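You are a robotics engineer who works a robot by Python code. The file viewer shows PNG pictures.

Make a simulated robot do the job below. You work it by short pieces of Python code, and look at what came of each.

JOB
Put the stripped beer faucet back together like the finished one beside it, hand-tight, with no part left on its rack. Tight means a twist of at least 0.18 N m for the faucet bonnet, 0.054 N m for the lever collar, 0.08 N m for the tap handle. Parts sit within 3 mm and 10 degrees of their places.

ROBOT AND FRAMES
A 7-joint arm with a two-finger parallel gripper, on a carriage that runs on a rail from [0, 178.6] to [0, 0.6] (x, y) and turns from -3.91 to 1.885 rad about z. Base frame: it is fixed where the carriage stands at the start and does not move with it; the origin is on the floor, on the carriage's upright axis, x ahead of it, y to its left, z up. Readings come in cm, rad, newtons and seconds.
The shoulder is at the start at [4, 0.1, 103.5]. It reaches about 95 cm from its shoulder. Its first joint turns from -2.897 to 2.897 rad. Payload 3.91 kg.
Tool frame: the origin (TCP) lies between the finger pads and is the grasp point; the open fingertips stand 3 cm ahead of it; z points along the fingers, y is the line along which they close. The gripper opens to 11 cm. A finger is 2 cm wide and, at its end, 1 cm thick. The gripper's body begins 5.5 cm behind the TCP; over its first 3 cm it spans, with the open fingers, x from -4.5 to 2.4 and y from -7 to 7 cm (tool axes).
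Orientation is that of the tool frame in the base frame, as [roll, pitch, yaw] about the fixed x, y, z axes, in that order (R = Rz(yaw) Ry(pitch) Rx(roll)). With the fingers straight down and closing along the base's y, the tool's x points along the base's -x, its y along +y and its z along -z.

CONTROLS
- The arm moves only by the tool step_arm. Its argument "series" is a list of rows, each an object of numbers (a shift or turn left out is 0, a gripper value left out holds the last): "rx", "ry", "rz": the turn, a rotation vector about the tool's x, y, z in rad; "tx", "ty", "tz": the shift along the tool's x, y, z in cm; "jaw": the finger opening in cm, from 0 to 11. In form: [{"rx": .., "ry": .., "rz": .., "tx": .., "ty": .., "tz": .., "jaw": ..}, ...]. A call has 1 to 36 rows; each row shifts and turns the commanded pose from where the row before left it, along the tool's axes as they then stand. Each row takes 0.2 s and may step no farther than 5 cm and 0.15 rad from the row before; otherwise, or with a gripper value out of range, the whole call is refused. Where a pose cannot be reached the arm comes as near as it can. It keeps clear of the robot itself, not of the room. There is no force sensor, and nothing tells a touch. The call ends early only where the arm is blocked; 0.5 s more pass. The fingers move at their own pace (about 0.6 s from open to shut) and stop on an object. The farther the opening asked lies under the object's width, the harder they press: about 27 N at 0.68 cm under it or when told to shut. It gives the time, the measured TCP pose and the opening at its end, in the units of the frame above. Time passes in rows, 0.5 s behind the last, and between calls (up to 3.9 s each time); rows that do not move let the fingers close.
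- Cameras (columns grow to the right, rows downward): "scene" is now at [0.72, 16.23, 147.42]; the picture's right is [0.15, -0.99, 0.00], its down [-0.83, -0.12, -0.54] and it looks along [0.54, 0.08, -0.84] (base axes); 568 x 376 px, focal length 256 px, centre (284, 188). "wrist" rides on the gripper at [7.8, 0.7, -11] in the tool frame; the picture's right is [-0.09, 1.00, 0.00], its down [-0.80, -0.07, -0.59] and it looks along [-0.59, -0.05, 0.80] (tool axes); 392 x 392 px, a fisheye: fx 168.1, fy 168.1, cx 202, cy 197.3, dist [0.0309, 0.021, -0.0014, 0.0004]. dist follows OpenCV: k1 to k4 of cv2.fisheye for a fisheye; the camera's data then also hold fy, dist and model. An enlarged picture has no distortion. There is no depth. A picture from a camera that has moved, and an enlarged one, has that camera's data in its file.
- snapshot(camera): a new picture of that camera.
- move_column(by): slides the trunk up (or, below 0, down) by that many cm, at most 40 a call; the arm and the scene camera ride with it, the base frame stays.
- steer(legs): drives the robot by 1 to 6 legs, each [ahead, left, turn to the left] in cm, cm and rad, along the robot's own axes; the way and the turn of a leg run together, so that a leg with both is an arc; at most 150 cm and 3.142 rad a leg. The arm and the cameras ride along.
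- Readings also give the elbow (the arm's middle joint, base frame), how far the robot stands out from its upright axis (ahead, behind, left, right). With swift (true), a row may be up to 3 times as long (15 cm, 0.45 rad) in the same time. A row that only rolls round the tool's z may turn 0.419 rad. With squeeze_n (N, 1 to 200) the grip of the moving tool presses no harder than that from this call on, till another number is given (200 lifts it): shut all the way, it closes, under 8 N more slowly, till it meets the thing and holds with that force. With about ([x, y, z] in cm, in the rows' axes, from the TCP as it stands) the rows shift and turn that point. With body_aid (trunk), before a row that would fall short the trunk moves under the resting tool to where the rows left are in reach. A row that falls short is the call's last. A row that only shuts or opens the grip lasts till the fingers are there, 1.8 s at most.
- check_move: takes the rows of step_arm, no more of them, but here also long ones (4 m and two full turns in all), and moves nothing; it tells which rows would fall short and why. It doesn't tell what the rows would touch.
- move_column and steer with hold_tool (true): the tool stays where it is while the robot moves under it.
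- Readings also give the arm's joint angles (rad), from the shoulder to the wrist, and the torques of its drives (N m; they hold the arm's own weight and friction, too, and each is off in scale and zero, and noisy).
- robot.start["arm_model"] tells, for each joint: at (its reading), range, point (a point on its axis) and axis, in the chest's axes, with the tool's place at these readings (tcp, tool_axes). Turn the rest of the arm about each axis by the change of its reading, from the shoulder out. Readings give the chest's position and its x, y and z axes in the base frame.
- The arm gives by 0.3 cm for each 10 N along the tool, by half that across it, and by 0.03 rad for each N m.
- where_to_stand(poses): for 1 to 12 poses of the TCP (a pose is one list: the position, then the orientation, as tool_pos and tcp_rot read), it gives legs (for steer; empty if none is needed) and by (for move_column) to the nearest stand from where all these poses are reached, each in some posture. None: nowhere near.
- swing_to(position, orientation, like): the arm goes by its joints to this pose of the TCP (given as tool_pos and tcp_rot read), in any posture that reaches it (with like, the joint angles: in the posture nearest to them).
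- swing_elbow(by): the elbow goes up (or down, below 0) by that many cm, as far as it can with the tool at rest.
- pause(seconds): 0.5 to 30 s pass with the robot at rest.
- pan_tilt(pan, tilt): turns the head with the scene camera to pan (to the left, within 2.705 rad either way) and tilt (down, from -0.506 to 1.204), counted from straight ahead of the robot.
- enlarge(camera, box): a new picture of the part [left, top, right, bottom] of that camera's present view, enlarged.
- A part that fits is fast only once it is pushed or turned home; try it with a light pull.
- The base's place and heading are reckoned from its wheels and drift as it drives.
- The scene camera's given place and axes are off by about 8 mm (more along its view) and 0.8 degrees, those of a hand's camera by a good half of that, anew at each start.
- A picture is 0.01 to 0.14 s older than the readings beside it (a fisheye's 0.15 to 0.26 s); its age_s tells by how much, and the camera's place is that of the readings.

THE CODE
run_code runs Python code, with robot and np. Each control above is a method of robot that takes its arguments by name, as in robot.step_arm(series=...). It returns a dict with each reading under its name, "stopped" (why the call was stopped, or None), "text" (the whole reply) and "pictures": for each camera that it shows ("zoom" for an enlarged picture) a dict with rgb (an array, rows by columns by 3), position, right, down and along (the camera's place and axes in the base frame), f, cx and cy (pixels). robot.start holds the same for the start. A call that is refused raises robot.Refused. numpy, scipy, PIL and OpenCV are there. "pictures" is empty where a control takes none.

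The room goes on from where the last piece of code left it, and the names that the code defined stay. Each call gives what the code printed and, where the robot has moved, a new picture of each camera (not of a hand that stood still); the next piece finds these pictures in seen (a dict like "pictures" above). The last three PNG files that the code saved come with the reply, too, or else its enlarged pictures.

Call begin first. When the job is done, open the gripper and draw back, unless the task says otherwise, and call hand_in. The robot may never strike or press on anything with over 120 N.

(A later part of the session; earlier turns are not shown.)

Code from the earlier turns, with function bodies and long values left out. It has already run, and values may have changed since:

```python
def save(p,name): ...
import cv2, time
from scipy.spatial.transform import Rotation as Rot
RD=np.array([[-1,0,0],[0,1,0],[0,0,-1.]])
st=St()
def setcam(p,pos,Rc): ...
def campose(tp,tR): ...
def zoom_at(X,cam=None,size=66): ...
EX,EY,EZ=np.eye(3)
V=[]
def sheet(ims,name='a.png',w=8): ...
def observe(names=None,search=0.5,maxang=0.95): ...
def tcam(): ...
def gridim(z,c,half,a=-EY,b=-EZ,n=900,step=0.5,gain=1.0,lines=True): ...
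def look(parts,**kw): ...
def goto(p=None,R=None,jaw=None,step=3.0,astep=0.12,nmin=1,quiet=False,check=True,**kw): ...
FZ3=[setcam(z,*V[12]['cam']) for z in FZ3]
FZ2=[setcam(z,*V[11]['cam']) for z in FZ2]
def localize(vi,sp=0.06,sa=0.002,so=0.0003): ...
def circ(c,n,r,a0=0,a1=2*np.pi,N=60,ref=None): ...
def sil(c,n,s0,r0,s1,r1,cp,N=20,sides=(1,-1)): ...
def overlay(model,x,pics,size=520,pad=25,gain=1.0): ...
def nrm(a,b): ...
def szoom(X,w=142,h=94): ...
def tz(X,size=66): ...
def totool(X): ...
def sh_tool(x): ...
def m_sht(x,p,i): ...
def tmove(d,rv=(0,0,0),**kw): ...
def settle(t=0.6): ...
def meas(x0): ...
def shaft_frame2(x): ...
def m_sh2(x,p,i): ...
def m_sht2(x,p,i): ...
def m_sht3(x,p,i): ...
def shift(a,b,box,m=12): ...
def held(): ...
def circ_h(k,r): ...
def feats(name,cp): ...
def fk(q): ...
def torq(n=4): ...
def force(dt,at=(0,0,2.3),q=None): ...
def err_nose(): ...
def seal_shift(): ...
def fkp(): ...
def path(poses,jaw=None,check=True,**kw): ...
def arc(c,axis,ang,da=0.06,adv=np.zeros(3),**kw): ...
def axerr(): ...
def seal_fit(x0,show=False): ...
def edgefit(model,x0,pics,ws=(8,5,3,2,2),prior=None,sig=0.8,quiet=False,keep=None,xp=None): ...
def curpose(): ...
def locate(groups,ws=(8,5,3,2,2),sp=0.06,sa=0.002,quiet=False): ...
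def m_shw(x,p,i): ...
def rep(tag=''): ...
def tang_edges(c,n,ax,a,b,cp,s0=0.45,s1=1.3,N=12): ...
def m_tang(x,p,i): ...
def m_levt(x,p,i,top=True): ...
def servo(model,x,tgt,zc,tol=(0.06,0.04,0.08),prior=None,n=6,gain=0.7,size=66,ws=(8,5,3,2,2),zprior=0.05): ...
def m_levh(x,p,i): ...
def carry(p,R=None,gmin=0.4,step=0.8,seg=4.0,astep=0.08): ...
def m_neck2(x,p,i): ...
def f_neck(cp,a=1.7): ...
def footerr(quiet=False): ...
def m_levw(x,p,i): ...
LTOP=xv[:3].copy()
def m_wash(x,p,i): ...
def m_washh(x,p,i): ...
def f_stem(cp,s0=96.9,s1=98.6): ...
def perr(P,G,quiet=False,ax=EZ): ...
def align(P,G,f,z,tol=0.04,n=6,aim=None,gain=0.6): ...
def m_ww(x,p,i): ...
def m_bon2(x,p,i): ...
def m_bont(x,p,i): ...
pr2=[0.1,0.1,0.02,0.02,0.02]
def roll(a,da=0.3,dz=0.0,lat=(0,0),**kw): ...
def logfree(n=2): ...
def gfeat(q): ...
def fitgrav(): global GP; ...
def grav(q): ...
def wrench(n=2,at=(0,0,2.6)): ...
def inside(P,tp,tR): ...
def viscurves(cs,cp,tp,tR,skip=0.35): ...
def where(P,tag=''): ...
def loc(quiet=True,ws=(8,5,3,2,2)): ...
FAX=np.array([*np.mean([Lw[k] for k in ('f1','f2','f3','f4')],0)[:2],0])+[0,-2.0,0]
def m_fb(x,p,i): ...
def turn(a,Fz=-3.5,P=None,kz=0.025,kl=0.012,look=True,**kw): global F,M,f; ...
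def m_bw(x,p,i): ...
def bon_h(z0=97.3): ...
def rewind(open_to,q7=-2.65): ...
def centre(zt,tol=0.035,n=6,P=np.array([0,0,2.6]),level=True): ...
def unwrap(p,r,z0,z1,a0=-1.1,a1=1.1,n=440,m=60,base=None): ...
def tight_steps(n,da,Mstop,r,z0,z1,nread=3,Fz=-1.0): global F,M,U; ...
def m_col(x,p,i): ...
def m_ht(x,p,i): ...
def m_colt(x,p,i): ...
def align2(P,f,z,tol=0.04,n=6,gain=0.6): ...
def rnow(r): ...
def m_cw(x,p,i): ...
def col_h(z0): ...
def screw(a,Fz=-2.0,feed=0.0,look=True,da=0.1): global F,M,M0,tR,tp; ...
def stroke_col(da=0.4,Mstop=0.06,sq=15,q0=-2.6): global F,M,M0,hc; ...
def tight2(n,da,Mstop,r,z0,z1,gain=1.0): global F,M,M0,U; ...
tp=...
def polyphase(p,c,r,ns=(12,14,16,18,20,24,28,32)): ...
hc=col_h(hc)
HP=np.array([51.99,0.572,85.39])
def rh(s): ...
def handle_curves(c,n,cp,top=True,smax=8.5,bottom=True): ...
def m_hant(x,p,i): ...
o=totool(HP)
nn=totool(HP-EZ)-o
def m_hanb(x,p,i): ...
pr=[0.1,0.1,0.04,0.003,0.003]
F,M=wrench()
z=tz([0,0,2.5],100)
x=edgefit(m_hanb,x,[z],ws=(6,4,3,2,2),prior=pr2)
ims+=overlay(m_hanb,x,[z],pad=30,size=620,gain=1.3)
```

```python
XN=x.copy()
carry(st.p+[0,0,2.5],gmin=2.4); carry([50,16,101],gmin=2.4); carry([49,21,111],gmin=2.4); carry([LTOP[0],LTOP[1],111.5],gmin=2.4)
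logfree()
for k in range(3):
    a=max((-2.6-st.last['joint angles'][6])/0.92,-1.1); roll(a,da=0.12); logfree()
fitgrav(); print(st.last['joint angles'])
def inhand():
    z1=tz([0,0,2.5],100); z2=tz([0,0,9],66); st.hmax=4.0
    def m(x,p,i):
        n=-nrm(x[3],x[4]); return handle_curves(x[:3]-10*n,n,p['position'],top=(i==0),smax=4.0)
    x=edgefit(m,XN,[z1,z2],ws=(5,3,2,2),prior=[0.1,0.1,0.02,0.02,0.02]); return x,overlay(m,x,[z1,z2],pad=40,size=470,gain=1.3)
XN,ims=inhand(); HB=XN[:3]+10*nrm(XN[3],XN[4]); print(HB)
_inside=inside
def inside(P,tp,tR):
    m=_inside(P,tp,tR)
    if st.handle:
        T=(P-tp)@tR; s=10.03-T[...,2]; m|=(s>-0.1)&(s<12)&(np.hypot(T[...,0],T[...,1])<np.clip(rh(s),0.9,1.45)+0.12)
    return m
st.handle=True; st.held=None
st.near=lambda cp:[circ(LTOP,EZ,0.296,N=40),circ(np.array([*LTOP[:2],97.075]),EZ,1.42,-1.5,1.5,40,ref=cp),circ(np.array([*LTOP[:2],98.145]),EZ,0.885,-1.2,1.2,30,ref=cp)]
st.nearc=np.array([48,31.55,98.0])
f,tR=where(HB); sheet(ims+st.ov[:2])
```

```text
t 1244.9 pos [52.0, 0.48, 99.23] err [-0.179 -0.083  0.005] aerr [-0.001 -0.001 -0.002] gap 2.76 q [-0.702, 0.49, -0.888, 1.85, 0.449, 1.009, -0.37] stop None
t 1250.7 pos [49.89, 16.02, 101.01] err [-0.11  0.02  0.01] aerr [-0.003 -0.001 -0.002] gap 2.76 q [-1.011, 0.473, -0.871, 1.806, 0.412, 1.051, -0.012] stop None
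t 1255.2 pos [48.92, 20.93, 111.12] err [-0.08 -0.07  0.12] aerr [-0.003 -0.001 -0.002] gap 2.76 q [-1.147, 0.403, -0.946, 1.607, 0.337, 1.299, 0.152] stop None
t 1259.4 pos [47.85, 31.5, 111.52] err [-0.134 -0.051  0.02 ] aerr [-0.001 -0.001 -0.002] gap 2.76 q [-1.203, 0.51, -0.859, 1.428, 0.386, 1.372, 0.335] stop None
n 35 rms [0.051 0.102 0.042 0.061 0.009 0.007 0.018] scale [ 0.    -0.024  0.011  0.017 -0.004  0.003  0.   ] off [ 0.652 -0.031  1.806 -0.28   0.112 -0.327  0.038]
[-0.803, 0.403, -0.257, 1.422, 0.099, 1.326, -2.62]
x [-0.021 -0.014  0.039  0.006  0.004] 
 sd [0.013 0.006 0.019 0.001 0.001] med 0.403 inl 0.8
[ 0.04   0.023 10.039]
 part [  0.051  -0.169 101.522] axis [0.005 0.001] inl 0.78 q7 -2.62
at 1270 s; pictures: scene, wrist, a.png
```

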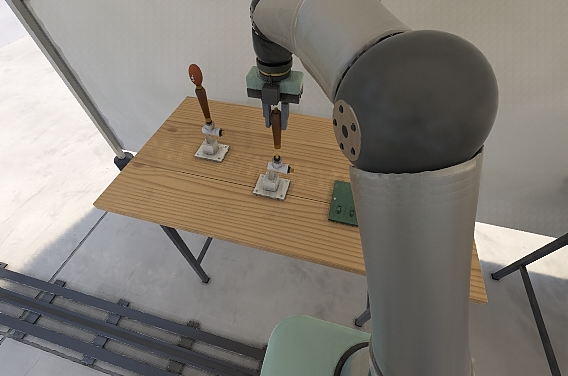

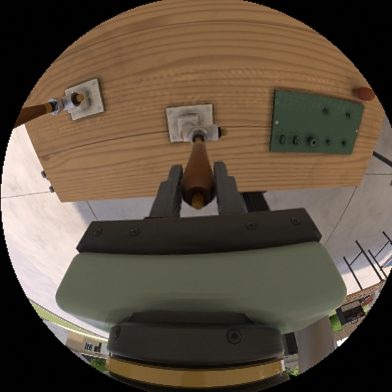

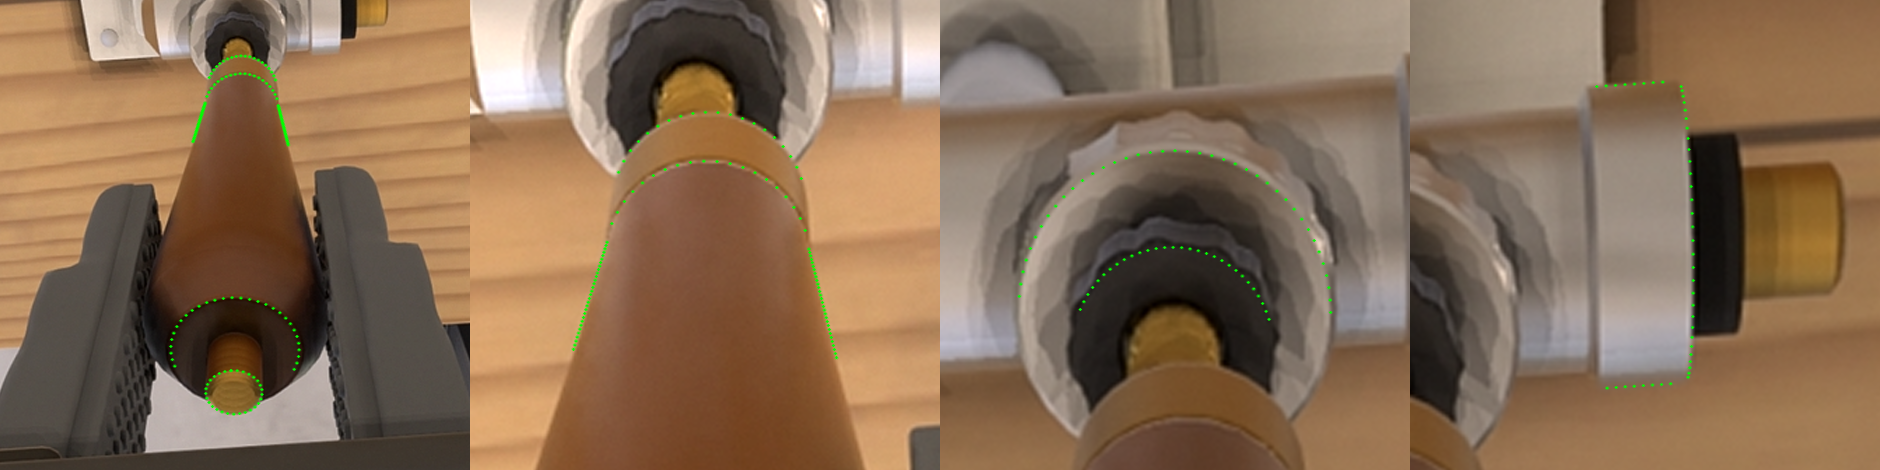

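```python
Rc=Rot.from_rotvec(np.cross(tR@nrm(XN[3],XN[4]),-EZ)*0.7).as_matrix()
goto(st.p+[*(0.8*(LTOP[:2]-f[:2])),99.9-f[2]]-(Rc@tR@HB-tR@HB),Rc@st.R,step=0.3,quiet=True); settle(); f,tR=where(HB)
f=align2(HB,f,99.5,tol=0.06,n=4,gain=0.45)
F=np.zeros(3)
for it in range(14):
    e=LTOP[:2]-f[:2]
    r=goto(st.p+[0.25*e[0]-0.01*F[0],0.25*e[1]-0.01*F[1],-0.13],step=0.2,quiet=True); F0,M0=rnow(r); F,M=wrench(at=HB); f,tR=where(HB); print('    ',F0,F,'M %.3f'%M)
    if F[2]<-2.2 or np.linalg.norm(F)>6: break
x,ims=inhand(); print(x[:3]+10*nrm(x[3],x[4]))
sheet(ims+st.ov[:2]); save(szoom([48,31,100],w=95,h=63),'b.png')
```

```text
part [-0.074 -0.023 99.843] axis [-0.006  0.007] inl 0.80 q7 -2.625
 part [ 0.065  0.015 99.461] axis [-0.006  0.007] inl 0.81 q7 -2.627
 part [ 0.068  0.014 99.466] axis [-0.006  0.007] inl 0.82 q7 -2.627
 part [ 0.067  0.015 99.466] axis [-0.006  0.007] inl 0.83 q7 -2.627
 part [-0.013 -0.118 99.532] axis [-0.006  0.007] inl 0.86 q7 -2.628
 part [-0.037 -0.016 99.38 ] axis [-0.006  0.007] inl 0.80 q7 -2.627
     [-0.227  0.424  0.655] [ 0.057 -0.085  0.264] M -0.008
 part [-0.008 -0.108 99.374] axis [-0.006  0.007] inl 0.81 q7 -2.628
     [ 0.262 -0.258  0.044] [-0.064  0.004  0.311] M -0.008
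 part [-0.034 -0.016 99.145] axis [-0.006  0.007] inl 0.84 q7 -2.627
     [-0.085  0.506 -0.026] [ 0.016 -0.008  0.26 ] M -0.013
 part [-0.03  -0.012 99.036] axis [-0.006  0.007] inl 0.82 q7 -2.627
     [ 0.266  0.039 -0.41 ] [0.029 0.02  0.288] M 0.002
 part [-0.039  0.026 98.869] axis [-0.006  0.008] inl 0.86 q7 -2.627
     [ 0.334 -0.346  0.105] [-0.047 -0.073  0.288] M -0.008
 part [-0.039  0.027 98.869] axis [-0.006  0.008] inl 0.85 q7 -2.627
     [-0.011  0.01   0.214] [-0.045  0.026  0.196] M -0.008
 part [-0.083  0.003 98.622] axis [-0.007  0.007] inl 0.85 q7 -2.627
     [ 1.174 -0.322  1.703] [ 1.56  -0.721  1.675] M -0.008
 part [-0.082  0.006 98.617] axis [-0.006  0.006] inl 0.84 q7 -2.625
     [ 0.995  0.053 -0.315] [ 0.513 -0.171 -0.165] M 0.002
 part [-0.076  0.009 98.602] axis [-0.007  0.006] inl 0.87 q7 -2.627
     [ 2.436  0.622 -5.623] [ 1.779  0.048 -4.474] M -0.013
x [-0.022 -0.013  0.047  0.007  0.004] 
 sd [0.014 0.006 0.019 0.001 0.001] med 0.645 inl 0.62
[ 0.049  0.031 10.047]
at 1290 s; pictures: scene, wrist, a.png, b.png
```

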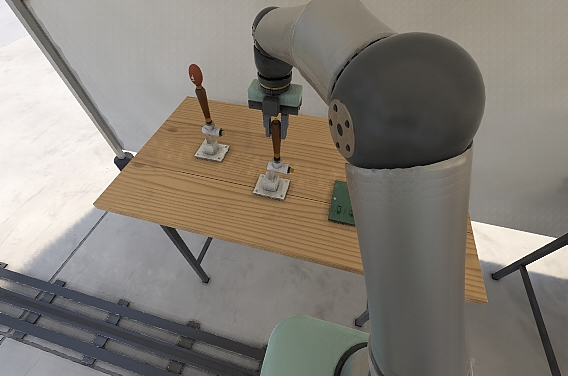

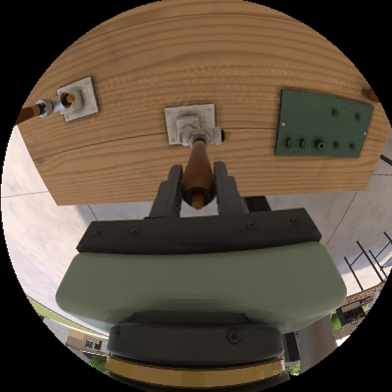

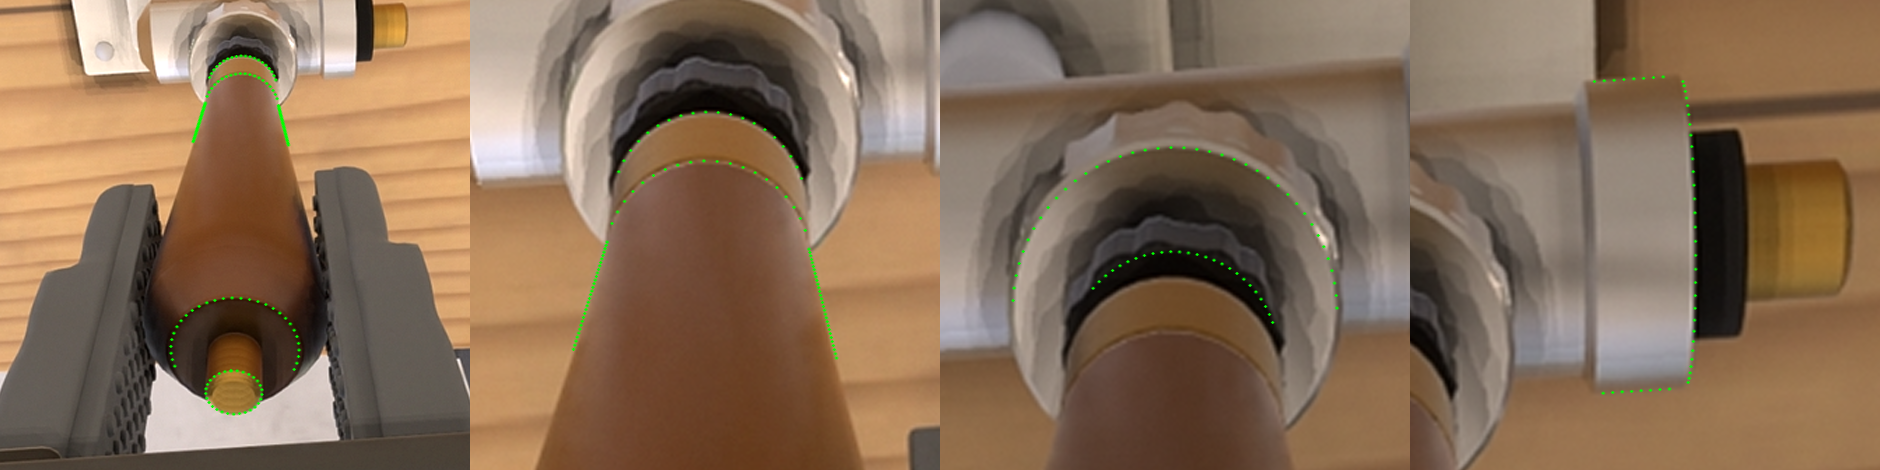

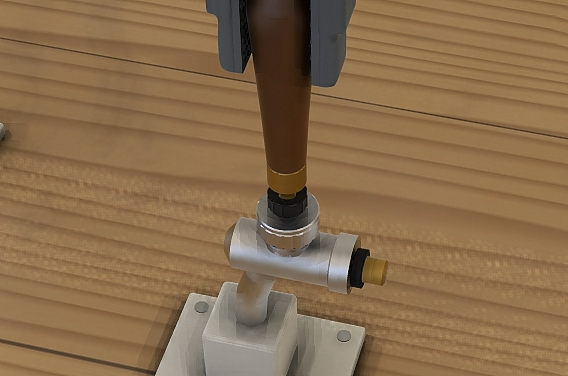

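```python
st.near=lambda cp:[circ(np.array([*LTOP[:2],97.075]),EZ,1.42,-1.5,1.5,40,ref=cp)]
def m_hw(x,p,i):
    c=np.array([LTOP[0],LTOP[1],x[0]]); cp=p['position']; return [circ(c+[0,0,1.33],EZ,0.9,-1.2,1.2,24,ref=cp),circ(c+[0,0,0.02],EZ,0.895,-1.2,1.2,24,ref=cp)]
def han_h(z0): return edgefit(m_hw,[z0],[st.pics[0]],ws=(3,2,2),prior=[0.2],quiet=True)[0]
def screwv(a,P,Fz=-2.0,feed=0.0,da=0.1):
    global F,M,M0,tp,tR
    dz=float(np.clip(0.02*(F[2]-Fz),-0.08,0.08))+feed*a/(2*np.pi); lat=np.clip(-0.012*F[:2],-0.05,0.05)
    r=arc(st.p+st.R@P,-EZ,a,da=da,adv=[lat[0],lat[1],-dz]); F0,M0=rnow(r); F1,M=wrench(1,at=P); F=0.5*(F0+F1)
    tp,tR=loc()
    print('q7 %.2f'%st.last['joint angles'][6],'foot',tp+tR@P-[LTOP[0],LTOP[1],0],'F0',F0,'F',F1,'M0 %.3f M %.3f'%(M0,M),'gap',st.last['finger_gap'],end=' ')
loc(); hh=han_h(98.6); print(hh); ims=[]
for it in range(16):
    screwv(0.4,HB,Fz=-3,feed=0.16 if it>0 else 0); hh=han_h(hh); print('h %.3f'%hh)
    if it%3==0: ims+=overlay(m_hw,[hh],[st.pics[0]],size=380,gain=1.3,pad=40)
    if M0>0.09 or np.linalg.norm(F)>10 or st.last['joint angles'][6]>2.4: break
sheet(ims,w=5)
```

```text
98.7640811466313
q7 -2.26 foot [ 0.016  0.035 98.589] F0 [ 1.264  0.009 -4.534] F [ 0.864  0.002 -4.237] M0 0.002 M 0.012 gap 2.76 h 98.757
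q7 -1.87 foot [ 0.002  0.036 98.569] F0 [-0.179 -0.176 -3.15 ] F [ 0.151 -0.358 -3.137] M0 0.012 M 0.012 gap 2.76 h 98.756
q7 -1.51 foot [ 0.001  0.043 98.552] F0 [-1.514 -1.453 -3.346] F [-1.233 -1.711 -3.185] M0 0.012 M 0.002 gap 2.76 h 98.742
q7 -1.13 foot [ 0.019  0.042 98.543] F0 [-0.01  -0.618 -3.168] F [-0.196 -0.761 -3.049] M0 0.012 M 0.012 gap 2.76 h 98.735
q7 -0.77 foot [ 0.042  0.035 98.533] F0 [-1.997 -1.579 -3.099] F [-1.673 -1.181 -3.292] M0 -0.008 M 0.002 gap 2.76 h 98.716
q7 -0.39 foot [ 0.052  0.012 98.54 ] F0 [-0.283 -0.146 -0.335] F [ 0.027 -0.201 -0.395] M0 0.022 M -0.038 gap 2.76 h 98.698
q7 -0.04 foot [ 0.046 -0.003 98.536] F0 [-0.959 -0.142 -4.136] F [-0.326 -0.116 -4.913] M0 0.012 M 0.002 gap 2.76 h 98.684
q7 0.34 foot [ 0.045 -0.016 98.526] F0 [-0.97   2.016 -1.734] F [-0.956  2.046 -2.778] M0 0.022 M -0.018 gap 2.76 h 98.677
q7 0.68 foot [ 0.038 -0.043 98.472] F0 [-0.845  0.826 -2.901] F [-0.253  0.576 -3.344] M0 0.012 M 0.002 gap 2.76 h 98.656
q7 1.04 foot [ 0.013 -0.052 98.475] F0 [-0.432  0.537 -2.32 ] F [-0.251  0.247 -2.938] M0 0.022 M 0.012 gap 2.76 h 98.684
q7 1.40 foot [ 0.002 -0.043 98.475] F0 [ 0.019  0.23  -2.618] F [ 0.319 -0.29  -2.862] M0 -0.008 M 0.012 gap 2.76 h 98.674
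q7 1.75 foot [-0.025  0.001 98.487] F0 [ 0.029 -0.004 -2.864] F [ 0.271 -0.11  -3.102] M0 0.032 M 0.012 gap 2.76 h 98.658
q7 2.11 foot [-0.022 -0.024 98.453] F0 [ 2.289  0.678 -4.563] F [ 1.927  0.615 -5.341] M0 0.012 M 0.002 gap 2.76 h 98.646
q7 2.46 foot [-0.03   0.007 98.44 ] F0 [-0.258  0.248 -2.46 ] F [ 0.056 -0.054 -2.823] M0 0.012 M -0.008 gap 2.76 h 98.653
at 1312 s; pictures: scene, wrist, a.png
```

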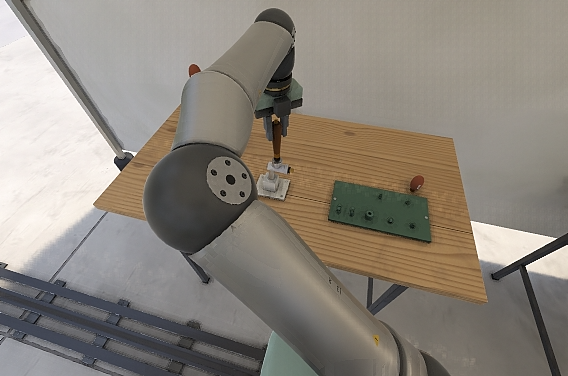

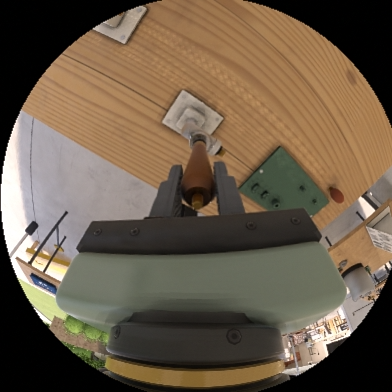

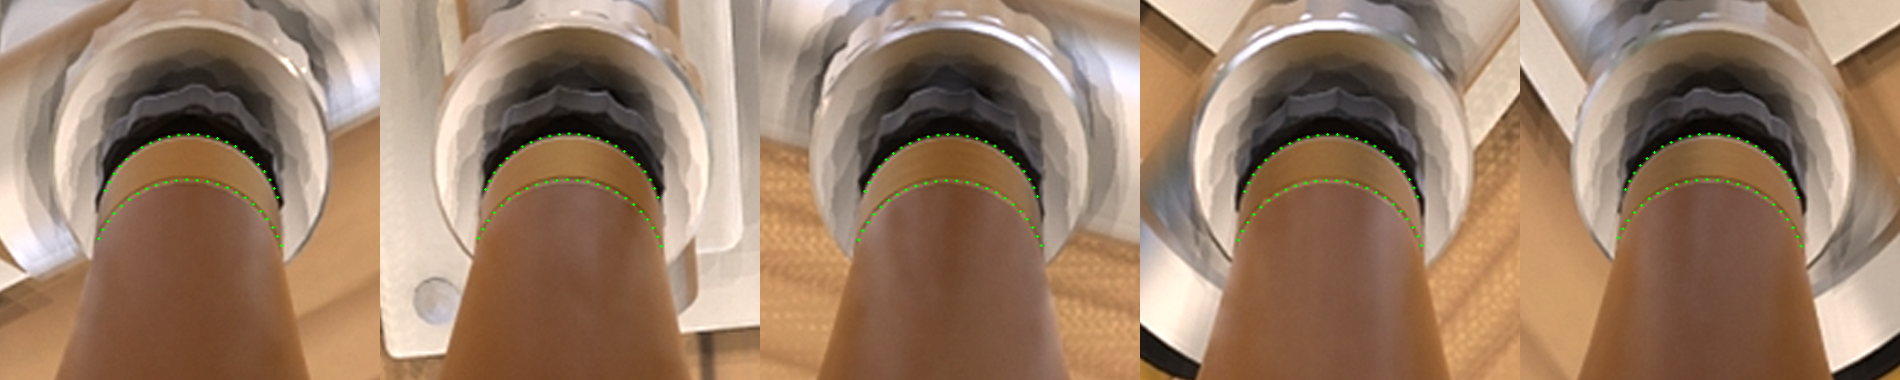

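```python
for it in range(3):
    r=goto(st.p+[0,0,0.1],quiet=True); F0,_=rnow(r); F,M=wrench(1,at=HB); tp,tR=loc(); print(F0,F,tp+tR@HB)
    if F[2]>2.5: break
assert F[2]>2.0
goto(st.p+[0,0,-0.1],quiet=True)
def stroke_han(da=0.4,Mstop=0.07,q0=-2.6):
    global hh,F,M,M0,XN,HB
    rewind(4.4,q7=q0); fitgrav()
    tp,tR=centre(hh-0.14+10.03,tol=0.05,n=5,P=np.zeros(3)); hh=han_h(hh)
    goto(jaw=3.3,nmin=3,quiet=True); goto(jaw=0,squeeze_n=200,quiet=True); F,M=wrench(at=[0,0,0]); print('grip',F,M,st.last['finger_gap'])
    for it in range(40):
        screwv(da,np.zeros(3),Fz=-1,feed=0.16); hh=han_h(hh); print('h %.3f'%hh)
        if M0>Mstop or np.linalg.norm(F)>10: return True
        if st.last['joint angles'][6]>2.8-da: return False
done=stroke_han()
if not done: done=stroke_han(da=0.3)
sheet(overlay(m_hw,[hh],[st.pics[0]],size=470,gain=1.3,pad=40))
```

```text
[-0.868  0.323  0.262] [ 0.107 -0.183 -0.534] [47.952 31.558 98.439]
[0.305 0.13  5.143] [0.514 0.256 5.564] [47.951 31.547 98.429]
n 36 rms [0.051 0.109 0.042 0.065 0.01  0.007 0.018] scale [ 0.    -0.024  0.012  0.018 -0.004  0.004  0.   ] off [ 0.651 -0.028  1.806 -0.336  0.104 -0.288  0.039]
  centre [0.036 0.016] dz 0.06 [-0.005 -0.002] inl 0.87
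grip [-0.01  -0.122 -0.205] 0.0010238641887280937 2.73
q7 -2.17 foot [ -0.022  -0.011 108.486] F0 [ 0.523 -0.077 -2.738] F [ 0.421 -0.176 -2.783] M0 -0.009 M -0.009 gap 2.73 h 98.631
q7 -1.78 foot [  0.019   0.022 108.491] F0 [ 2.314  1.388 -0.366] F [ 2.601  1.147 -0.247] M0 0.011 M 0.001 gap 2.73 h 98.611
q7 -1.42 foot [  0.009   0.022 108.471] F0 [2.312 0.233 0.189] F [2.857 0.873 0.003] M0 0.001 M -0.029 gap 2.73 h 98.612
q7 -1.06 foot [ -0.006   0.022 108.471] F0 [ 0.32   0.616 -0.097] F [ 0.094  0.142 -0.188] M0 0.001 M -0.049 gap 2.73 h 98.623
q7 -0.68 foot [ -0.136  -0.053 108.435] F0 [-1.255 -0.141 -2.228] F [-0.691 -0.372 -2.105] M0 0.031 M -0.059 gap 2.73 h 98.422
q7 -0.32 foot [ -0.055  -0.008 108.398] F0 [ 0.897 -0.343 -3.12 ] F [ 0.021 -0.149 -3.017] M0 0.041 M 0.031 gap 2.73 h 98.468
q7 0.05 foot [ -0.057  -0.062 108.405] F0 [-0.327  0.018  0.059] F [ 0.232 -0.297 -0.242] M0 0.001 M -0.049 gap 2.73 h 98.504
q7 0.40 foot [ -0.086  -0.114 108.394] F0 [-0.012 -1.258 -0.828] F [ 0.483 -1.706 -0.53 ] M0 -0.029 M -0.029 gap 2.73 h 98.527
q7 0.76 foot [ -0.063  -0.043 108.366] F0 [ 0.424 -0.194 -0.915] F [-0.283 -0.119 -0.373] M0 -0.049 M -0.039 gap 2.73 h 98.562
q7 1.13 foot [ -0.031  -0.026 108.367] F0 [ 0.59  -0.154  2.387] F [0.394 0.068 2.682] M0 -0.039 M 0.001 gap 2.73 h 98.553
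q7 1.48 foot [ -0.112  -0.089 108.347] F0 [-1.544 -0.386  2.831] F [-1.085 -0.615  2.806] M0 0.001 M -0.009 gap 2.73 h 98.566
q7 1.84 foot [ -0.031  -0.044 108.392] F0 [0.171 0.23  3.473] F [ 0.308 -0.077  2.64 ] M0 0.011 M -0.029 gap 2.73 h 98.598
q7 2.19 foot [ -0.038  -0.126 108.331] F0 [ 0.755 -0.423 -4.026] F [ 0.038 -0.234 -3.118] M0 -0.029 M 0.011 gap 2.73 h 98.601
q7 2.54 foot [ -0.132  -0.111 108.325] F0 [ 0.038 -0.386 -3.3  ] F [-0.532 -0.025 -3.347] M0 -0.019 M 0.001 gap 2.73 h 98.619
n 37 rms [0.05  0.114 0.041 0.066 0.01  0.007 0.018] scale [-0.    -0.026  0.013  0.018 -0.004  0.004  0.   ] off [ 0.651 -0.025  1.811 -0.376  0.106 -0.244  0.039]
  centre [0.077 0.163] dz 0.35 [-0.001 -0.002] inl 0.90
  centre [0.001 0.031] dz 0.15 [-0.002 -0.003] inl 0.87
  centre [ 0.047 -0.057] dz 0.05 [-0.    -0.002] inl 0.87
  centre [ 0.041 -0.063] dz -0.05 [-0.001 -0.002] inl 0.90
  centre [0.003 0.03 ] dz -0.06 [-0.001 -0.003] inl 0.86
grip [-0.288 -0.299 -2.796] -0.004341679978928557 2.79
q7 -2.25 foot [  0.009  -0.013 108.609] F0 [-0.354 -0.004 -0.271] F [-0.101 -0.213 -0.258] M0 0.041 M -0.019 gap 2.79 h 98.514
q7 -1.98 foot [ -0.008  -0.017 108.573] F0 [ 0.167 -0.373 -0.807] F [ 0.056 -0.391 -0.519] M0 -0.009 M -0.049 gap 2.79 h 98.499
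q7 -1.69 foot [  0.048  -0.01  108.589] F0 [2.147 0.8   1.877] F [2.855 0.683 2.658] M0 0.021 M -0.039 gap 2.79 h 98.491
q7 -1.43 foot [ -0.025   0.002 108.568] F0 [0.501 0.64  0.091] F [-0.457  0.406 -0.214] M0 -0.059 M -0.029 gap 2.79 h 98.478
q7 -1.15 foot [  0.011   0.002 108.561] F0 [ 2.206  0.615 -0.288] F [ 2.857  0.7   -0.831] M0 -0.009 M -0.029 gap 2.79 h 98.484
q7 -0.86 foot [  0.     -0.021 108.56 ] F0 [-0.178  0.23  -0.167] F [ 0.176 -0.183 -0.118] M0 -0.009 M -0.039 gap 2.79 h 98.457
q7 -0.59 foot [ -0.002  -0.023 108.533] F0 [ 0.215 -0.46  -4.284] F [ 0.526 -0.783 -4.587] M0 0.001 M 0.011 gap 2.79 h 98.459
q7 -0.31 foot [ -0.024  -0.014 108.504] F0 [ 0.782 -1.26  -3.719] F [ 0.164 -1.821 -2.989] M0 0.021 M 0.001 gap 2.79 h 98.434
q7 -0.03 foot [ -0.04    0.003 108.52 ] F0 [-0.497  1.165 -2.036] F [-0.426  1.21  -2.702] M0 -0.029 M -0.029 gap 2.79 h 98.424
q7 0.23 foot [ -0.015   0.014 108.524] F0 [ 0.015  0.399 -0.677] F [ 0.634  0.587 -0.133] M0 -0.009 M -0.029 gap 2.79 h 98.424
q7 0.51 foot [ -0.016  -0.004 108.508] F0 [0.059 0.531 0.127] F [ 0.321 -0.119 -0.301] M0 0.021 M -0.049 gap 2.79 h 98.411
q7 0.77 foot [ -0.007  -0.007 108.486] F0 [ 0.504 -0.003  0.903] F [ 0.853 -0.03  -0.056] M0 0.001 M -0.039 gap 2.79 h 98.408
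q7 1.04 foot [ -0.044  -0.014 108.494] F0 [-0.298 -0.123 -2.63 ] F [-0.184 -0.251 -2.827] M0 0.011 M 0.001 gap 2.79 h 98.426
q7 1.30 foot [ -0.066  -0.002 108.52 ] F0 [-3.445 -0.978 -2.575] F [-3.072 -1.419 -3.4  ] M0 0.001 M -0.009 gap 2.79 h 98.409
q7 1.57 foot [ -0.025   0.004 108.514] F0 [-0.096 -0.226 -0.714] F [-0.077 -0.371 -0.32 ] M0 0.011 M -0.029 gap 2.79 h 98.395
q7 1.84 foot [  0.002  -0.008 108.521] F0 [-0.808 -0.392  0.233] F [ 0.049 -0.522 -0.363] M0 0.011 M -0.039 gap 2.79 h 98.405
q7 2.10 foot [  0.     -0.037 108.512] F0 [-0.327 -2.54  -2.067] F [-0.11  -2.904 -2.971] M0 0.001 M -0.019 gap 2.79 h 98.430
q7 2.37 foot [ -0.002  -0.017 108.478] F0 [-0.165 -0.87  -0.263] F [-0.065 -0.703 -0.393] M0 0.021 M -0.029 gap 2.79 h 98.381
q7 2.64 foot [  0.003  -0.015 108.471] F0 [-0.214  0.245  0.362] F [ 0.134 -0.21  -0.266] M0 0.001 M -0.029 gap 2.79 h 98.371
at 1423 s; pictures: scene, wrist, a.png
```

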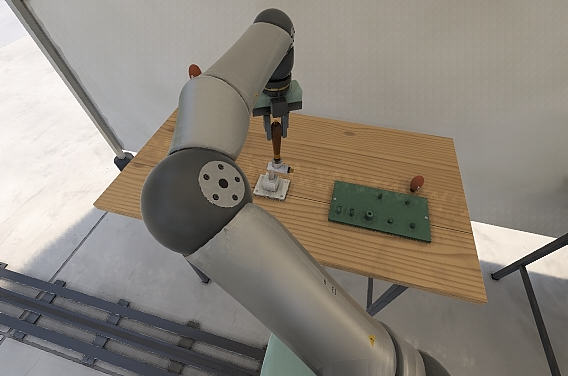

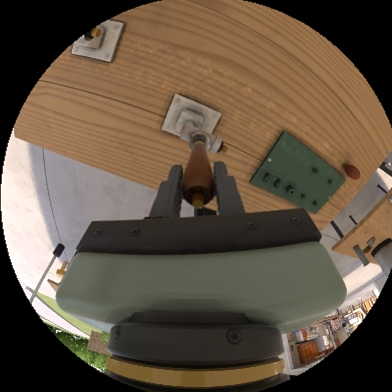

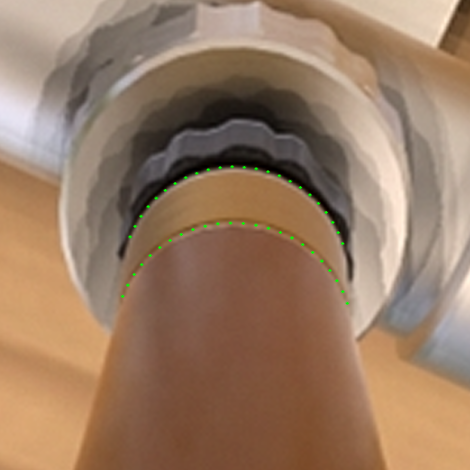

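```python
done=stroke_han(da=0.15,Mstop=0.06)
sheet(overlay(m_hw,[hh],[st.pics[0]],size=470,gain=1.3,pad=40))
```

```text
n 38 rms [0.051 0.119 0.041 0.066 0.01  0.007 0.018] scale [-0.    -0.027  0.013  0.018 -0.005  0.005  0.   ] off [ 0.649 -0.023  1.803 -0.428  0.098 -0.229  0.04 ]
  centre [-0.02  -0.014] dz -0.28 [-0.    -0.002] inl 0.87
  centre [0.075 0.004] dz -0.06 [-0.001 -0.003] inl 0.92
  centre [-0.061  0.071] dz 0.04 [-0.001 -0.003] inl 0.88
  centre [-0.055  0.068] dz 0.03 [-0.001 -0.003] inl 0.86
  centre [ 0.032 -0.041] dz -0.05 [-0.001 -0.003] inl 0.93
grip [ 0.088  1.011 -0.318] -0.00978459073939851 2.78
q7 -2.41 foot [ -0.023  -0.002 108.298] F0 [-0.046  0.048 -0.375] F [ 0.093 -0.084 -0.106] M0 0.020 M -0.020 gap 2.78 h 98.374
q7 -2.26 foot [ -0.016  -0.013 108.313] F0 [-0.088 -0.162 -2.766] F [ 0.283 -0.462 -2.947] M0 0.000 M 0.000 gap 2.78 h 98.369
q7 -2.12 foot [ -0.045   0.043 108.272] F0 [-0.73   2.612 -0.803] F [-0.707  2.635 -0.465] M0 0.030 M 0.000 gap 2.78 h 98.372
q7 -1.98 foot [ -0.026   0.023 108.298] F0 [-0.639  0.772 -2.796] F [-0.189  0.501 -2.832] M0 0.030 M 0.010 gap 2.78 h 98.364
q7 -1.83 foot [ -0.063   0.013 108.283] F0 [-2.958 -0.713  0.113] F [-3.079 -0.852 -0.41 ] M0 0.020 M -0.050 gap 2.78 h 98.357
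q7 -1.71 foot [ -0.028   0.028 108.288] F0 [-0.846  1.172 -1.897] F [-0.479  1.316 -2.811] M0 0.020 M -0.010 gap 2.78 h 98.366
q7 -1.56 foot [  0.016   0.028 108.288] F0 [ 1.642  1.306 -2.234] F [ 2.676  1.176 -2.935] M0 0.010 M -0.020 gap 2.78 h 98.363
q7 -1.42 foot [ -0.034   0.029 108.279] F0 [-0.146  0.595 -2.996] F [ 0.048  0.323 -2.902] M0 0.000 M 0.000 gap 2.78 h 98.340
q7 -1.28 foot [ -0.009   0.034 108.26 ] F0 [0.14  0.114 5.817] F [0.821 0.538 5.958] M0 0.010 M -0.030 gap 2.78 h 98.352
q7 -1.15 foot [  0.016   0.037 108.252] F0 [0.172 0.225 0.136] F [ 2.248  0.96  -2.269] M0 -0.020 M -0.030 gap 2.78 h 98.350
q7 -1.02 foot [  0.014   0.004 108.283] F0 [ 0.702 -0.251 -2.338] F [ 1.266 -0.344 -3.194] M0 0.020 M 0.000 gap 2.78 h 98.335
q7 -0.87 foot [  0.008   0.03  108.237] F0 [ 0.192  0.123 -0.497] F [ 0.123 -0.016 -0.111] M0 0.010 M -0.030 gap 2.78 h 98.337
q7 -0.74 foot [  0.      0.017 108.258] F0 [-0.209  0.313  0.151] F [ 0.197  0.023 -0.283] M0 0.000 M -0.010 gap 2.78 h 98.336
q7 -0.59 foot [ -0.005   0.021 108.257] F0 [-0.353 -0.112  0.264] F [-0.151 -0.086 -0.045] M0 0.000 M -0.030 gap 2.78 h 98.319
q7 -0.45 foot [ -0.005   0.007 108.25 ] F0 [-0.138 -0.188  0.118] F [ 0.125 -0.277 -0.148] M0 0.030 M -0.020 gap 2.78 h 98.323
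q7 -0.33 foot [ -0.013   0.034 108.247] F0 [ 0.352  2.507 -0.915] F [-0.323  2.607 -0.196] M0 -0.020 M -0.020 gap 2.78 h 98.320
q7 -0.18 foot [  0.002   0.029 108.222] F0 [-1.033  1.559 -1.803] F [-0.814  0.431 -2.77 ] M0 0.030 M -0.020 gap 2.78 h 98.302
q7 -0.05 foot [  0.003   0.03  108.21 ] F0 [-0.712  0.079 -0.431] F [-0.063 -0.042 -0.327] M0 0.010 M -0.010 gap 2.78 h 98.312
q7 0.10 foot [ -0.008   0.004 108.229] F0 [-1.054  0.323  0.64 ] F [-0.278 -0.017 -0.278] M0 -0.020 M -0.030 gap 2.78 h 98.295
q7 0.23 foot [ -0.004  -0.005 108.232] F0 [-0.409 -0.082  0.27 ] F [-0.008 -0.23  -0.345] M0 0.030 M -0.020 gap 2.78 h 98.296
q7 0.36 foot [ -0.017  -0.015 108.224] F0 [-0.249  0.176 -2.29 ] F [-0.052 -0.187 -2.725] M0 0.020 M 0.000 gap 2.78 h 98.282
q7 0.49 foot [ -0.006  -0.009 108.213] F0 [-0.445  0.267 -0.857] F [-0.254  0.122 -0.546] M0 0.020 M -0.010 gap 2.78 h 98.273
q7 0.63 foot [ -0.008  -0.027 108.199] F0 [-0.515  0.283  0.474] F [ 0.084 -0.161 -0.112] M0 0.020 M -0.030 gap 2.78 h 98.272
q7 0.77 foot [  0.001  -0.026 108.188] F0 [-0.701  0.359 -2.127] F [-0.273  0.036 -2.948] M0 0.030 M 0.000 gap 2.78 h 98.268
q7 0.89 foot [ -0.006  -0.036 108.187] F0 [-0.176  0.055 -1.188] F [ 0.113 -0.296 -2.928] M0 0.000 M 0.000 gap 2.78 h 98.269
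q7 1.03 foot [  0.001  -0.048 108.194] F0 [-0.7   -0.189 -2.337] F [ 0.271 -1.684 -3.573] M0 0.000 M 0.000 gap 2.78 h 98.281
q7 1.17 foot [ -0.006  -0.02  108.225] F0 [-0.395 -0.63   0.132] F [-0.263 -0.321 -0.182] M0 0.020 M -0.030 gap 2.78 h 98.263
q7 1.30 foot [ -0.025  -0.006 108.231] F0 [-0.123  0.077  0.676] F [-0.079 -0.029 -0.269] M0 0.010 M -0.010 gap 2.78 h 98.267
q7 1.44 foot [ -0.021  -0.012 108.221] F0 [-0.349  0.2   -1.748] F [ 0.033 -0.207 -2.766] M0 0.010 M -0.010 gap 2.78 h 98.262
q7 1.56 foot [ -0.023  -0.009 108.187] F0 [-0.827  0.622  0.083] F [-0.21   0.592 -0.496] M0 -0.010 M -0.020 gap 2.78 h 98.252
q7 1.70 foot [ -0.026   0.002 108.193] F0 [-0.446  1.651  1.21 ] F [ 0.112  0.604 -0.29 ] M0 -0.010 M -0.040 gap 2.78 h 98.250
q7 1.84 foot [ -0.023   0.005 108.199] F0 [-0.981  0.682  0.521] F [ 0.129  0.337 -0.295] M0 0.020 M -0.020 gap 2.78 h 98.254
q7 1.97 foot [ -0.023  -0.    108.182] F0 [-0.519  0.531 -2.287] F [-0.022  0.111 -2.717] M0 0.010 M 0.000 gap 2.78 h 98.248
q7 2.10 foot [ -0.038  -0.001 108.151] F0 [-1.488  2.584 -2.035] F [-1.013  2.332 -2.58 ] M0 -0.010 M 0.000 gap 2.78 h 98.246
q7 2.23 foot [ -0.026  -0.034 108.139] F0 [-0.54   0.768  0.196] F [ 0.074 -0.098 -0.189] M0 0.020 M -0.030 gap 2.78 h 98.241
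q7 2.37 foot [ -0.022  -0.037 108.149] F0 [-0.825  0.232  0.462] F [ 0.188 -0.146 -0.394] M0 0.020 M -0.010 gap 2.78 h 98.260
q7 2.51 foot [ -0.06   -0.037 108.141] F0 [-2.337 -0.413  0.438] F [-2.599 -0.855 -0.494] M0 0.020 M -0.020 gap 2.78 h 98.269
q7 2.63 foot [ -0.038  -0.041 108.155] F0 [-0.539 -0.771  0.454] F [-0.097 -0.772 -0.387] M0 0.000 M -0.010 gap 2.78 h 98.260
q7 2.77 foot [ -0.043  -0.028 108.152] F0 [-0.428 -0.02  -2.388] F [-0.101 -0.178 -3.149] M0 0.020 M 0.010 gap 2.78 h 98.250
at 1555 s; pictures: scene, wrist, a.png
```

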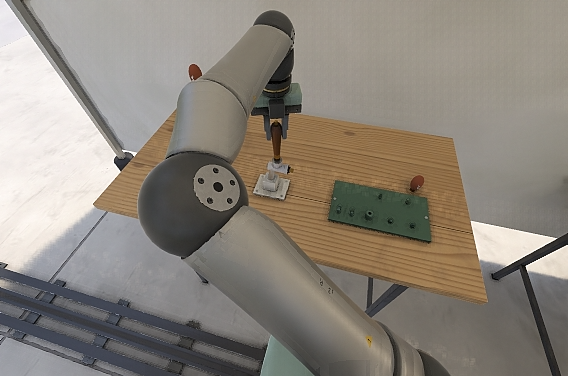

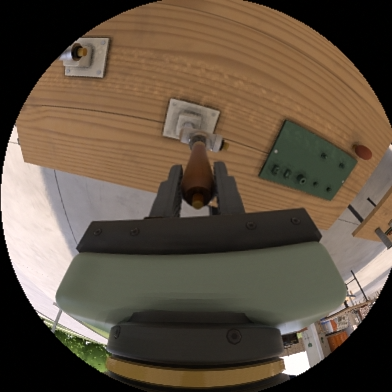

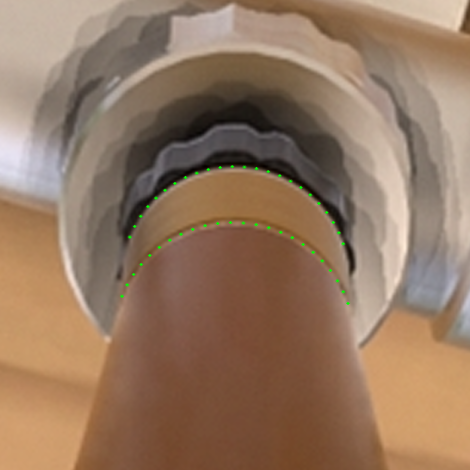

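```python
import inspect
done=stroke_han(da=0.2,Mstop=0.06); print(done)
```

```text
n 39 rms [0.05  0.122 0.041 0.068 0.01  0.007 0.018] scale [ 0.    -0.028  0.014  0.018 -0.005  0.005  0.   ] off [ 0.648 -0.019  1.812 -0.463  0.095 -0.178  0.04 ]
  centre [-0.006  0.168] dz -0.03 [-0.002  0.003] inl 0.89
  centre [0.025 0.003] dz 0.00 [ 0.001 -0.006] inl 0.91
grip [ 0.054  0.068 -0.155] -0.020310731901133715 2.78
q7 -2.33 foot [ -0.03    0.016 108.138] F0 [-0.421  1.817 -2.852] F [-0.135  1.67  -2.661] M0 -0.000 M -0.010 gap 2.78 h 98.255
q7 -2.16 foot [ -0.024   0.005 108.139] F0 [-0.181  0.195 -3.342] F [-0.213  0.198 -3.195] M0 -0.010 M -0.000 gap 2.78 h 98.241
q7 -1.96 foot [ -0.02    0.003 108.131] F0 [-0.354  0.198 -0.593] F [-0.073 -0.149 -0.078] M0 0.030 M -0.020 gap 2.78 h 98.229
q7 -1.77 foot [ -0.043   0.002 108.116] F0 [-0.109 -0.129  0.353] F [ 0.515  0.389 -0.268] M0 0.020 M -0.030 gap 2.78 h 98.217
q7 -1.59 foot [ -0.009  -0.006 108.105] F0 [ 0.134 -1.152 -2.756] F [ 0.231 -1.661 -2.997] M0 0.030 M -0.000 gap 2.78 h 98.201
q7 -1.42 foot [  0.012   0.013 108.111] F0 [ 2.424  0.821 -0.599] F [ 2.855  0.735 -0.034] M0 -0.010 M -0.030 gap 2.78 h 98.216
q7 -1.23 foot [ -0.005   0.017 108.123] F0 [-0.141  0.777  0.041] F [-0.124  0.438 -0.039] M0 0.020 M -0.030 gap 2.78 h 98.224
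q7 -1.04 foot [ -0.01    0.019 108.082] F0 [-0.356  0.062  0.053] F [ 0.081 -0.055 -0.341] M0 -0.000 M -0.030 gap 2.78 h 98.195
q7 -0.85 foot [ -0.007   0.012 108.089] F0 [-0.274  0.027  0.061] F [-0.016 -0.118 -0.093] M0 0.010 M -0.030 gap 2.78 h 98.198
q7 -0.67 foot [ -0.01    0.019 108.093] F0 [-0.438  0.513  0.495] F [-0.091  0.247 -0.155] M0 0.030 M -0.010 gap 2.78 h 98.212
q7 -0.49 foot [ -0.014   0.027 108.081] F0 [-0.485  1.774  0.03 ] F [-0.492  2.429 -0.099] M0 0.030 M -0.020 gap 2.78 h 98.198
q7 -0.30 foot [ -0.042   0.024 108.063] F0 [-3.482  0.251 -2.337] F [-3.425 -0.152 -2.635] M0 0.090 M 0.060 gap 2.78 h 98.193
True
at 1606 s; pictures: scene, wrist, 5122_zoom.png, 5123_zoom.png, 5124_zoom.png
```

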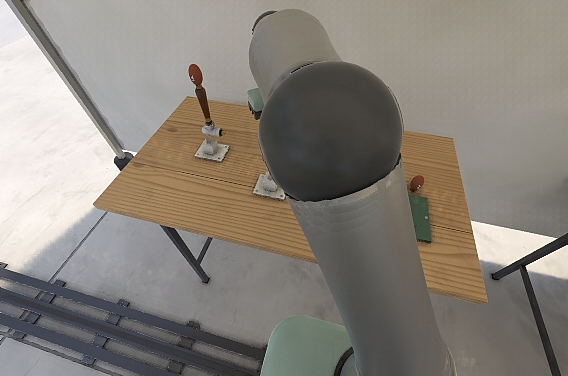

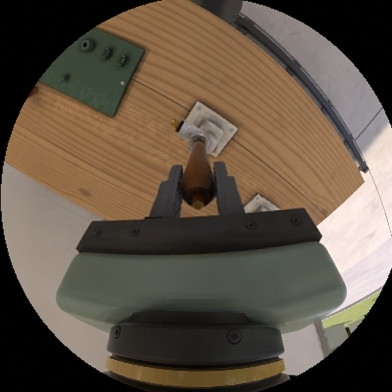

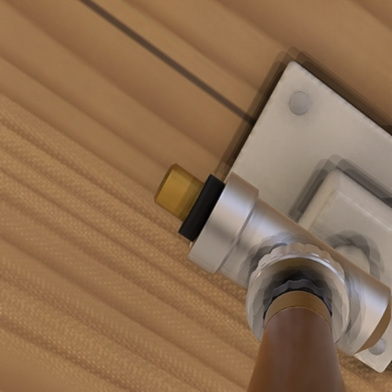

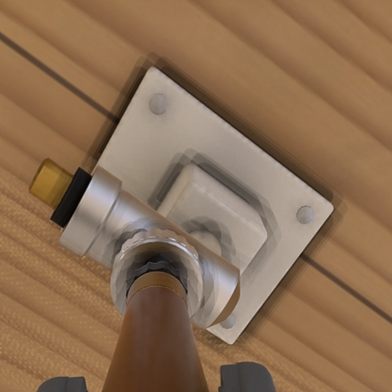

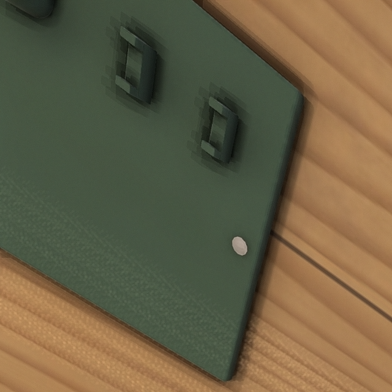

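```python
for it in range(6):
    screwv(0.05,np.zeros(3),Fz=-1); hh=han_h(hh); print('h %.3f'%hh)
    if M0>0.17 or np.linalg.norm(F)>10: break
```

```text
q7 -0.26 foot [ -0.026   0.014 108.079] F0 [-1.284  0.703  0.414] F [-0.576  0.013 -0.287] M0 0.080 M 0.070 gap 2.78 h 98.199
q7 -0.21 foot [ -0.014   0.01  108.055] F0 [-0.558  0.173 -2.346] F [-0.411 -0.122 -2.686] M0 0.070 M 0.090 gap 2.78 h 98.185
q7 -0.17 foot [ -0.012   0.009 108.051] F0 [-0.615  0.414 -0.544] F [-0.217 -0.069 -0.358] M0 0.110 M 0.120 gap 2.78 h 98.181
q7 -0.12 foot [ -0.006   0.018 108.045] F0 [-0.781  0.567  0.379] F [-0.254  0.078 -0.142] M0 0.080 M 0.090 gap 2.78 h 98.190
q7 -0.08 foot [ -0.007   0.006 108.047] F0 [-0.558  0.271 -2.03 ] F [-0.243 -0.012 -2.918] M0 0.130 M 0.110 gap 2.78 h 98.185
q7 -0.05 foot [ -0.009   0.01  108.036] F0 [-0.572  0.213 -0.616] F [-0.434 -0.011 -0.244] M0 0.260 M 0.240 gap 2.79 h 98.185
at 1622 s; pictures: scene, wrist, 5165_zoom.png, 5166_zoom.png, 5167_zoom.png
```

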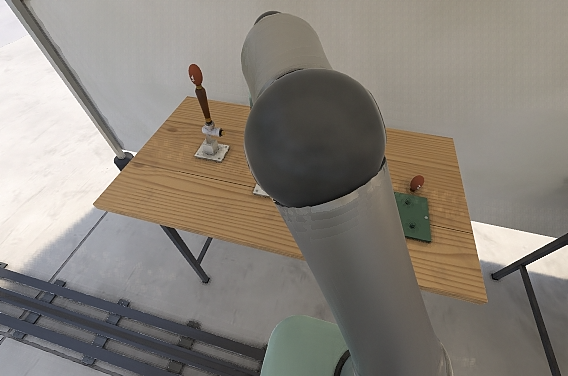

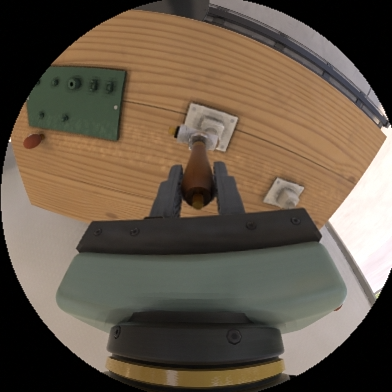

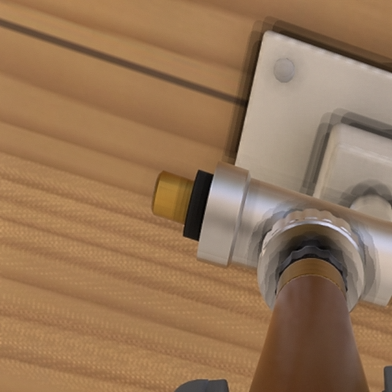

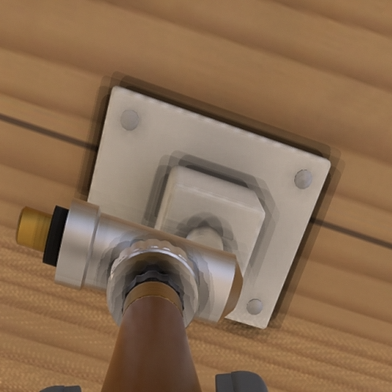

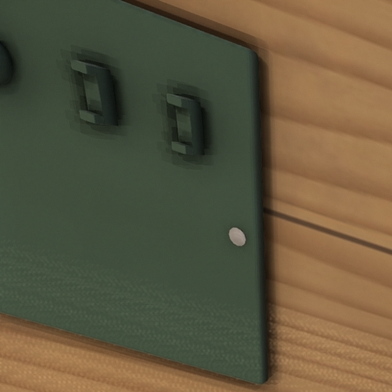

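```python
goto(jaw=5.0,nmin=4,quiet=True); st.handle=False
print(st.last['finger_gap'])
goto(st.p+[0,0,6.5],step=1.0); settle(0.5)
tp,tR=loc(); print(tp,tR,st.inl)
print(np.arctan2(st.R[1,0],st.R[0,0]))
a=zoom_at([47.985,31.55,109.5],'wrist',50); b=szoom([47.985,31.55,103],40,60)
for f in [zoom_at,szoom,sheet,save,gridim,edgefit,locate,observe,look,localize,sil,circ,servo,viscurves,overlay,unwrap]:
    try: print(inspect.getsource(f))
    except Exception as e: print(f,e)
```

```text
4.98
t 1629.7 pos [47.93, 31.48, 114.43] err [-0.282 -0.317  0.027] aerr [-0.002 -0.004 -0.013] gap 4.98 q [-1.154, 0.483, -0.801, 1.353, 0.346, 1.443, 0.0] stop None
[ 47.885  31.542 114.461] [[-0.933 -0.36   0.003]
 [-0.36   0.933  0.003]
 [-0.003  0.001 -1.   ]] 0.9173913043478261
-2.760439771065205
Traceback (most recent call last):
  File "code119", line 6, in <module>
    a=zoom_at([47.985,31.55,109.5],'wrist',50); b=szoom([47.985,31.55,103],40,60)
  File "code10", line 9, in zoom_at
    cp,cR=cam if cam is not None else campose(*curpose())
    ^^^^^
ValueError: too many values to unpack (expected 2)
at 1630 s; pictures: scene, wrist, 5175_zoom.png, 5176_zoom.png, 5177_zoom.png
```

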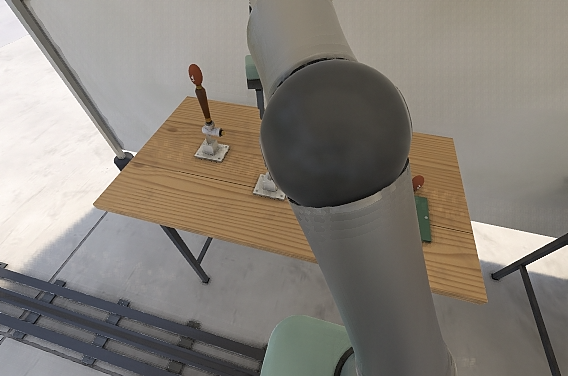

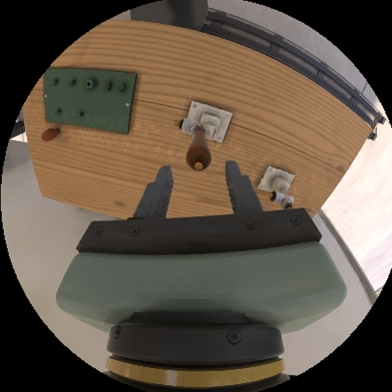

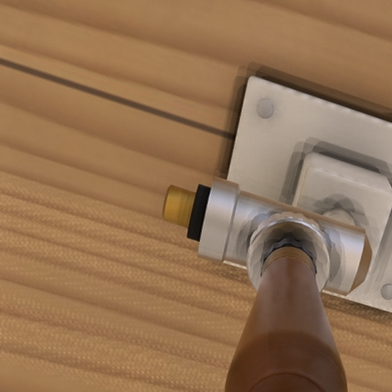

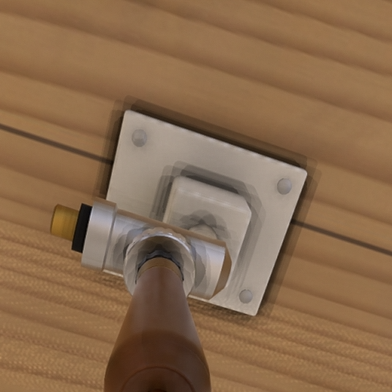

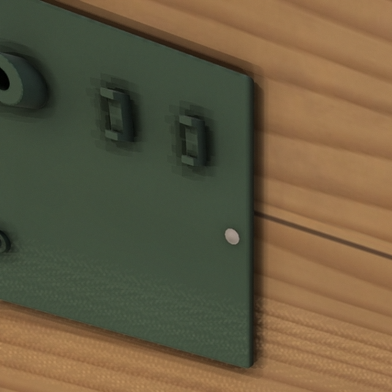

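```python
z=zoom_at([47.985,31.55,109.5],None,40)
```

```text
at 1630 s; pictures: 5179_zoom.png
```

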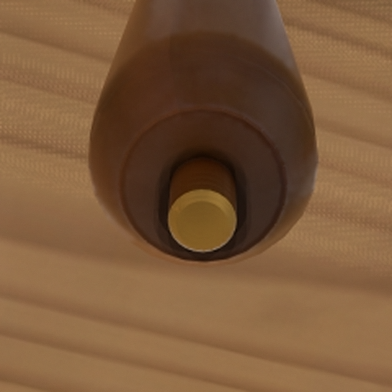

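```python
z=setcam(z,*campose(tp,tR))
def m_han(x,p,i):
    n=nrm(np.array([x[1],x[2],1.0])) if False else np.array([x[1],x[2],1.0])/np.linalg.norm([x[1],x[2],1.0]); c=np.array([LTOP[0],LTOP[1],x[0]])+np.array([x[1],x[2],0])*(x[0]-95.5)
    return handle_curves(c,n,p['position'],bottom=False)
z2=setcam(zoom_at([47.985,31.55,106],None,70),*campose(tp,tR))
x=edgefit(m_han,[98.17,0,0],[z2],ws=(8,5,3,2),prior=[0.2,0.03,0.03])
im=(z['rgb'][130:280,130:280].astype(float)*2.2).clip(0,255).astype(np.uint8)
sheet([cv2.resize(im,(700,700),interpolation=cv2.INTER_CUBIC)]+overlay(m_han,x,[z2],size=700),'a.png',2)
```

```text
x [98.187 -0.006 -0.001] 
 sd [0.087 0.003 0.001] med 0.675 inl 0.55
at 1630 s; pictures: a.png
```

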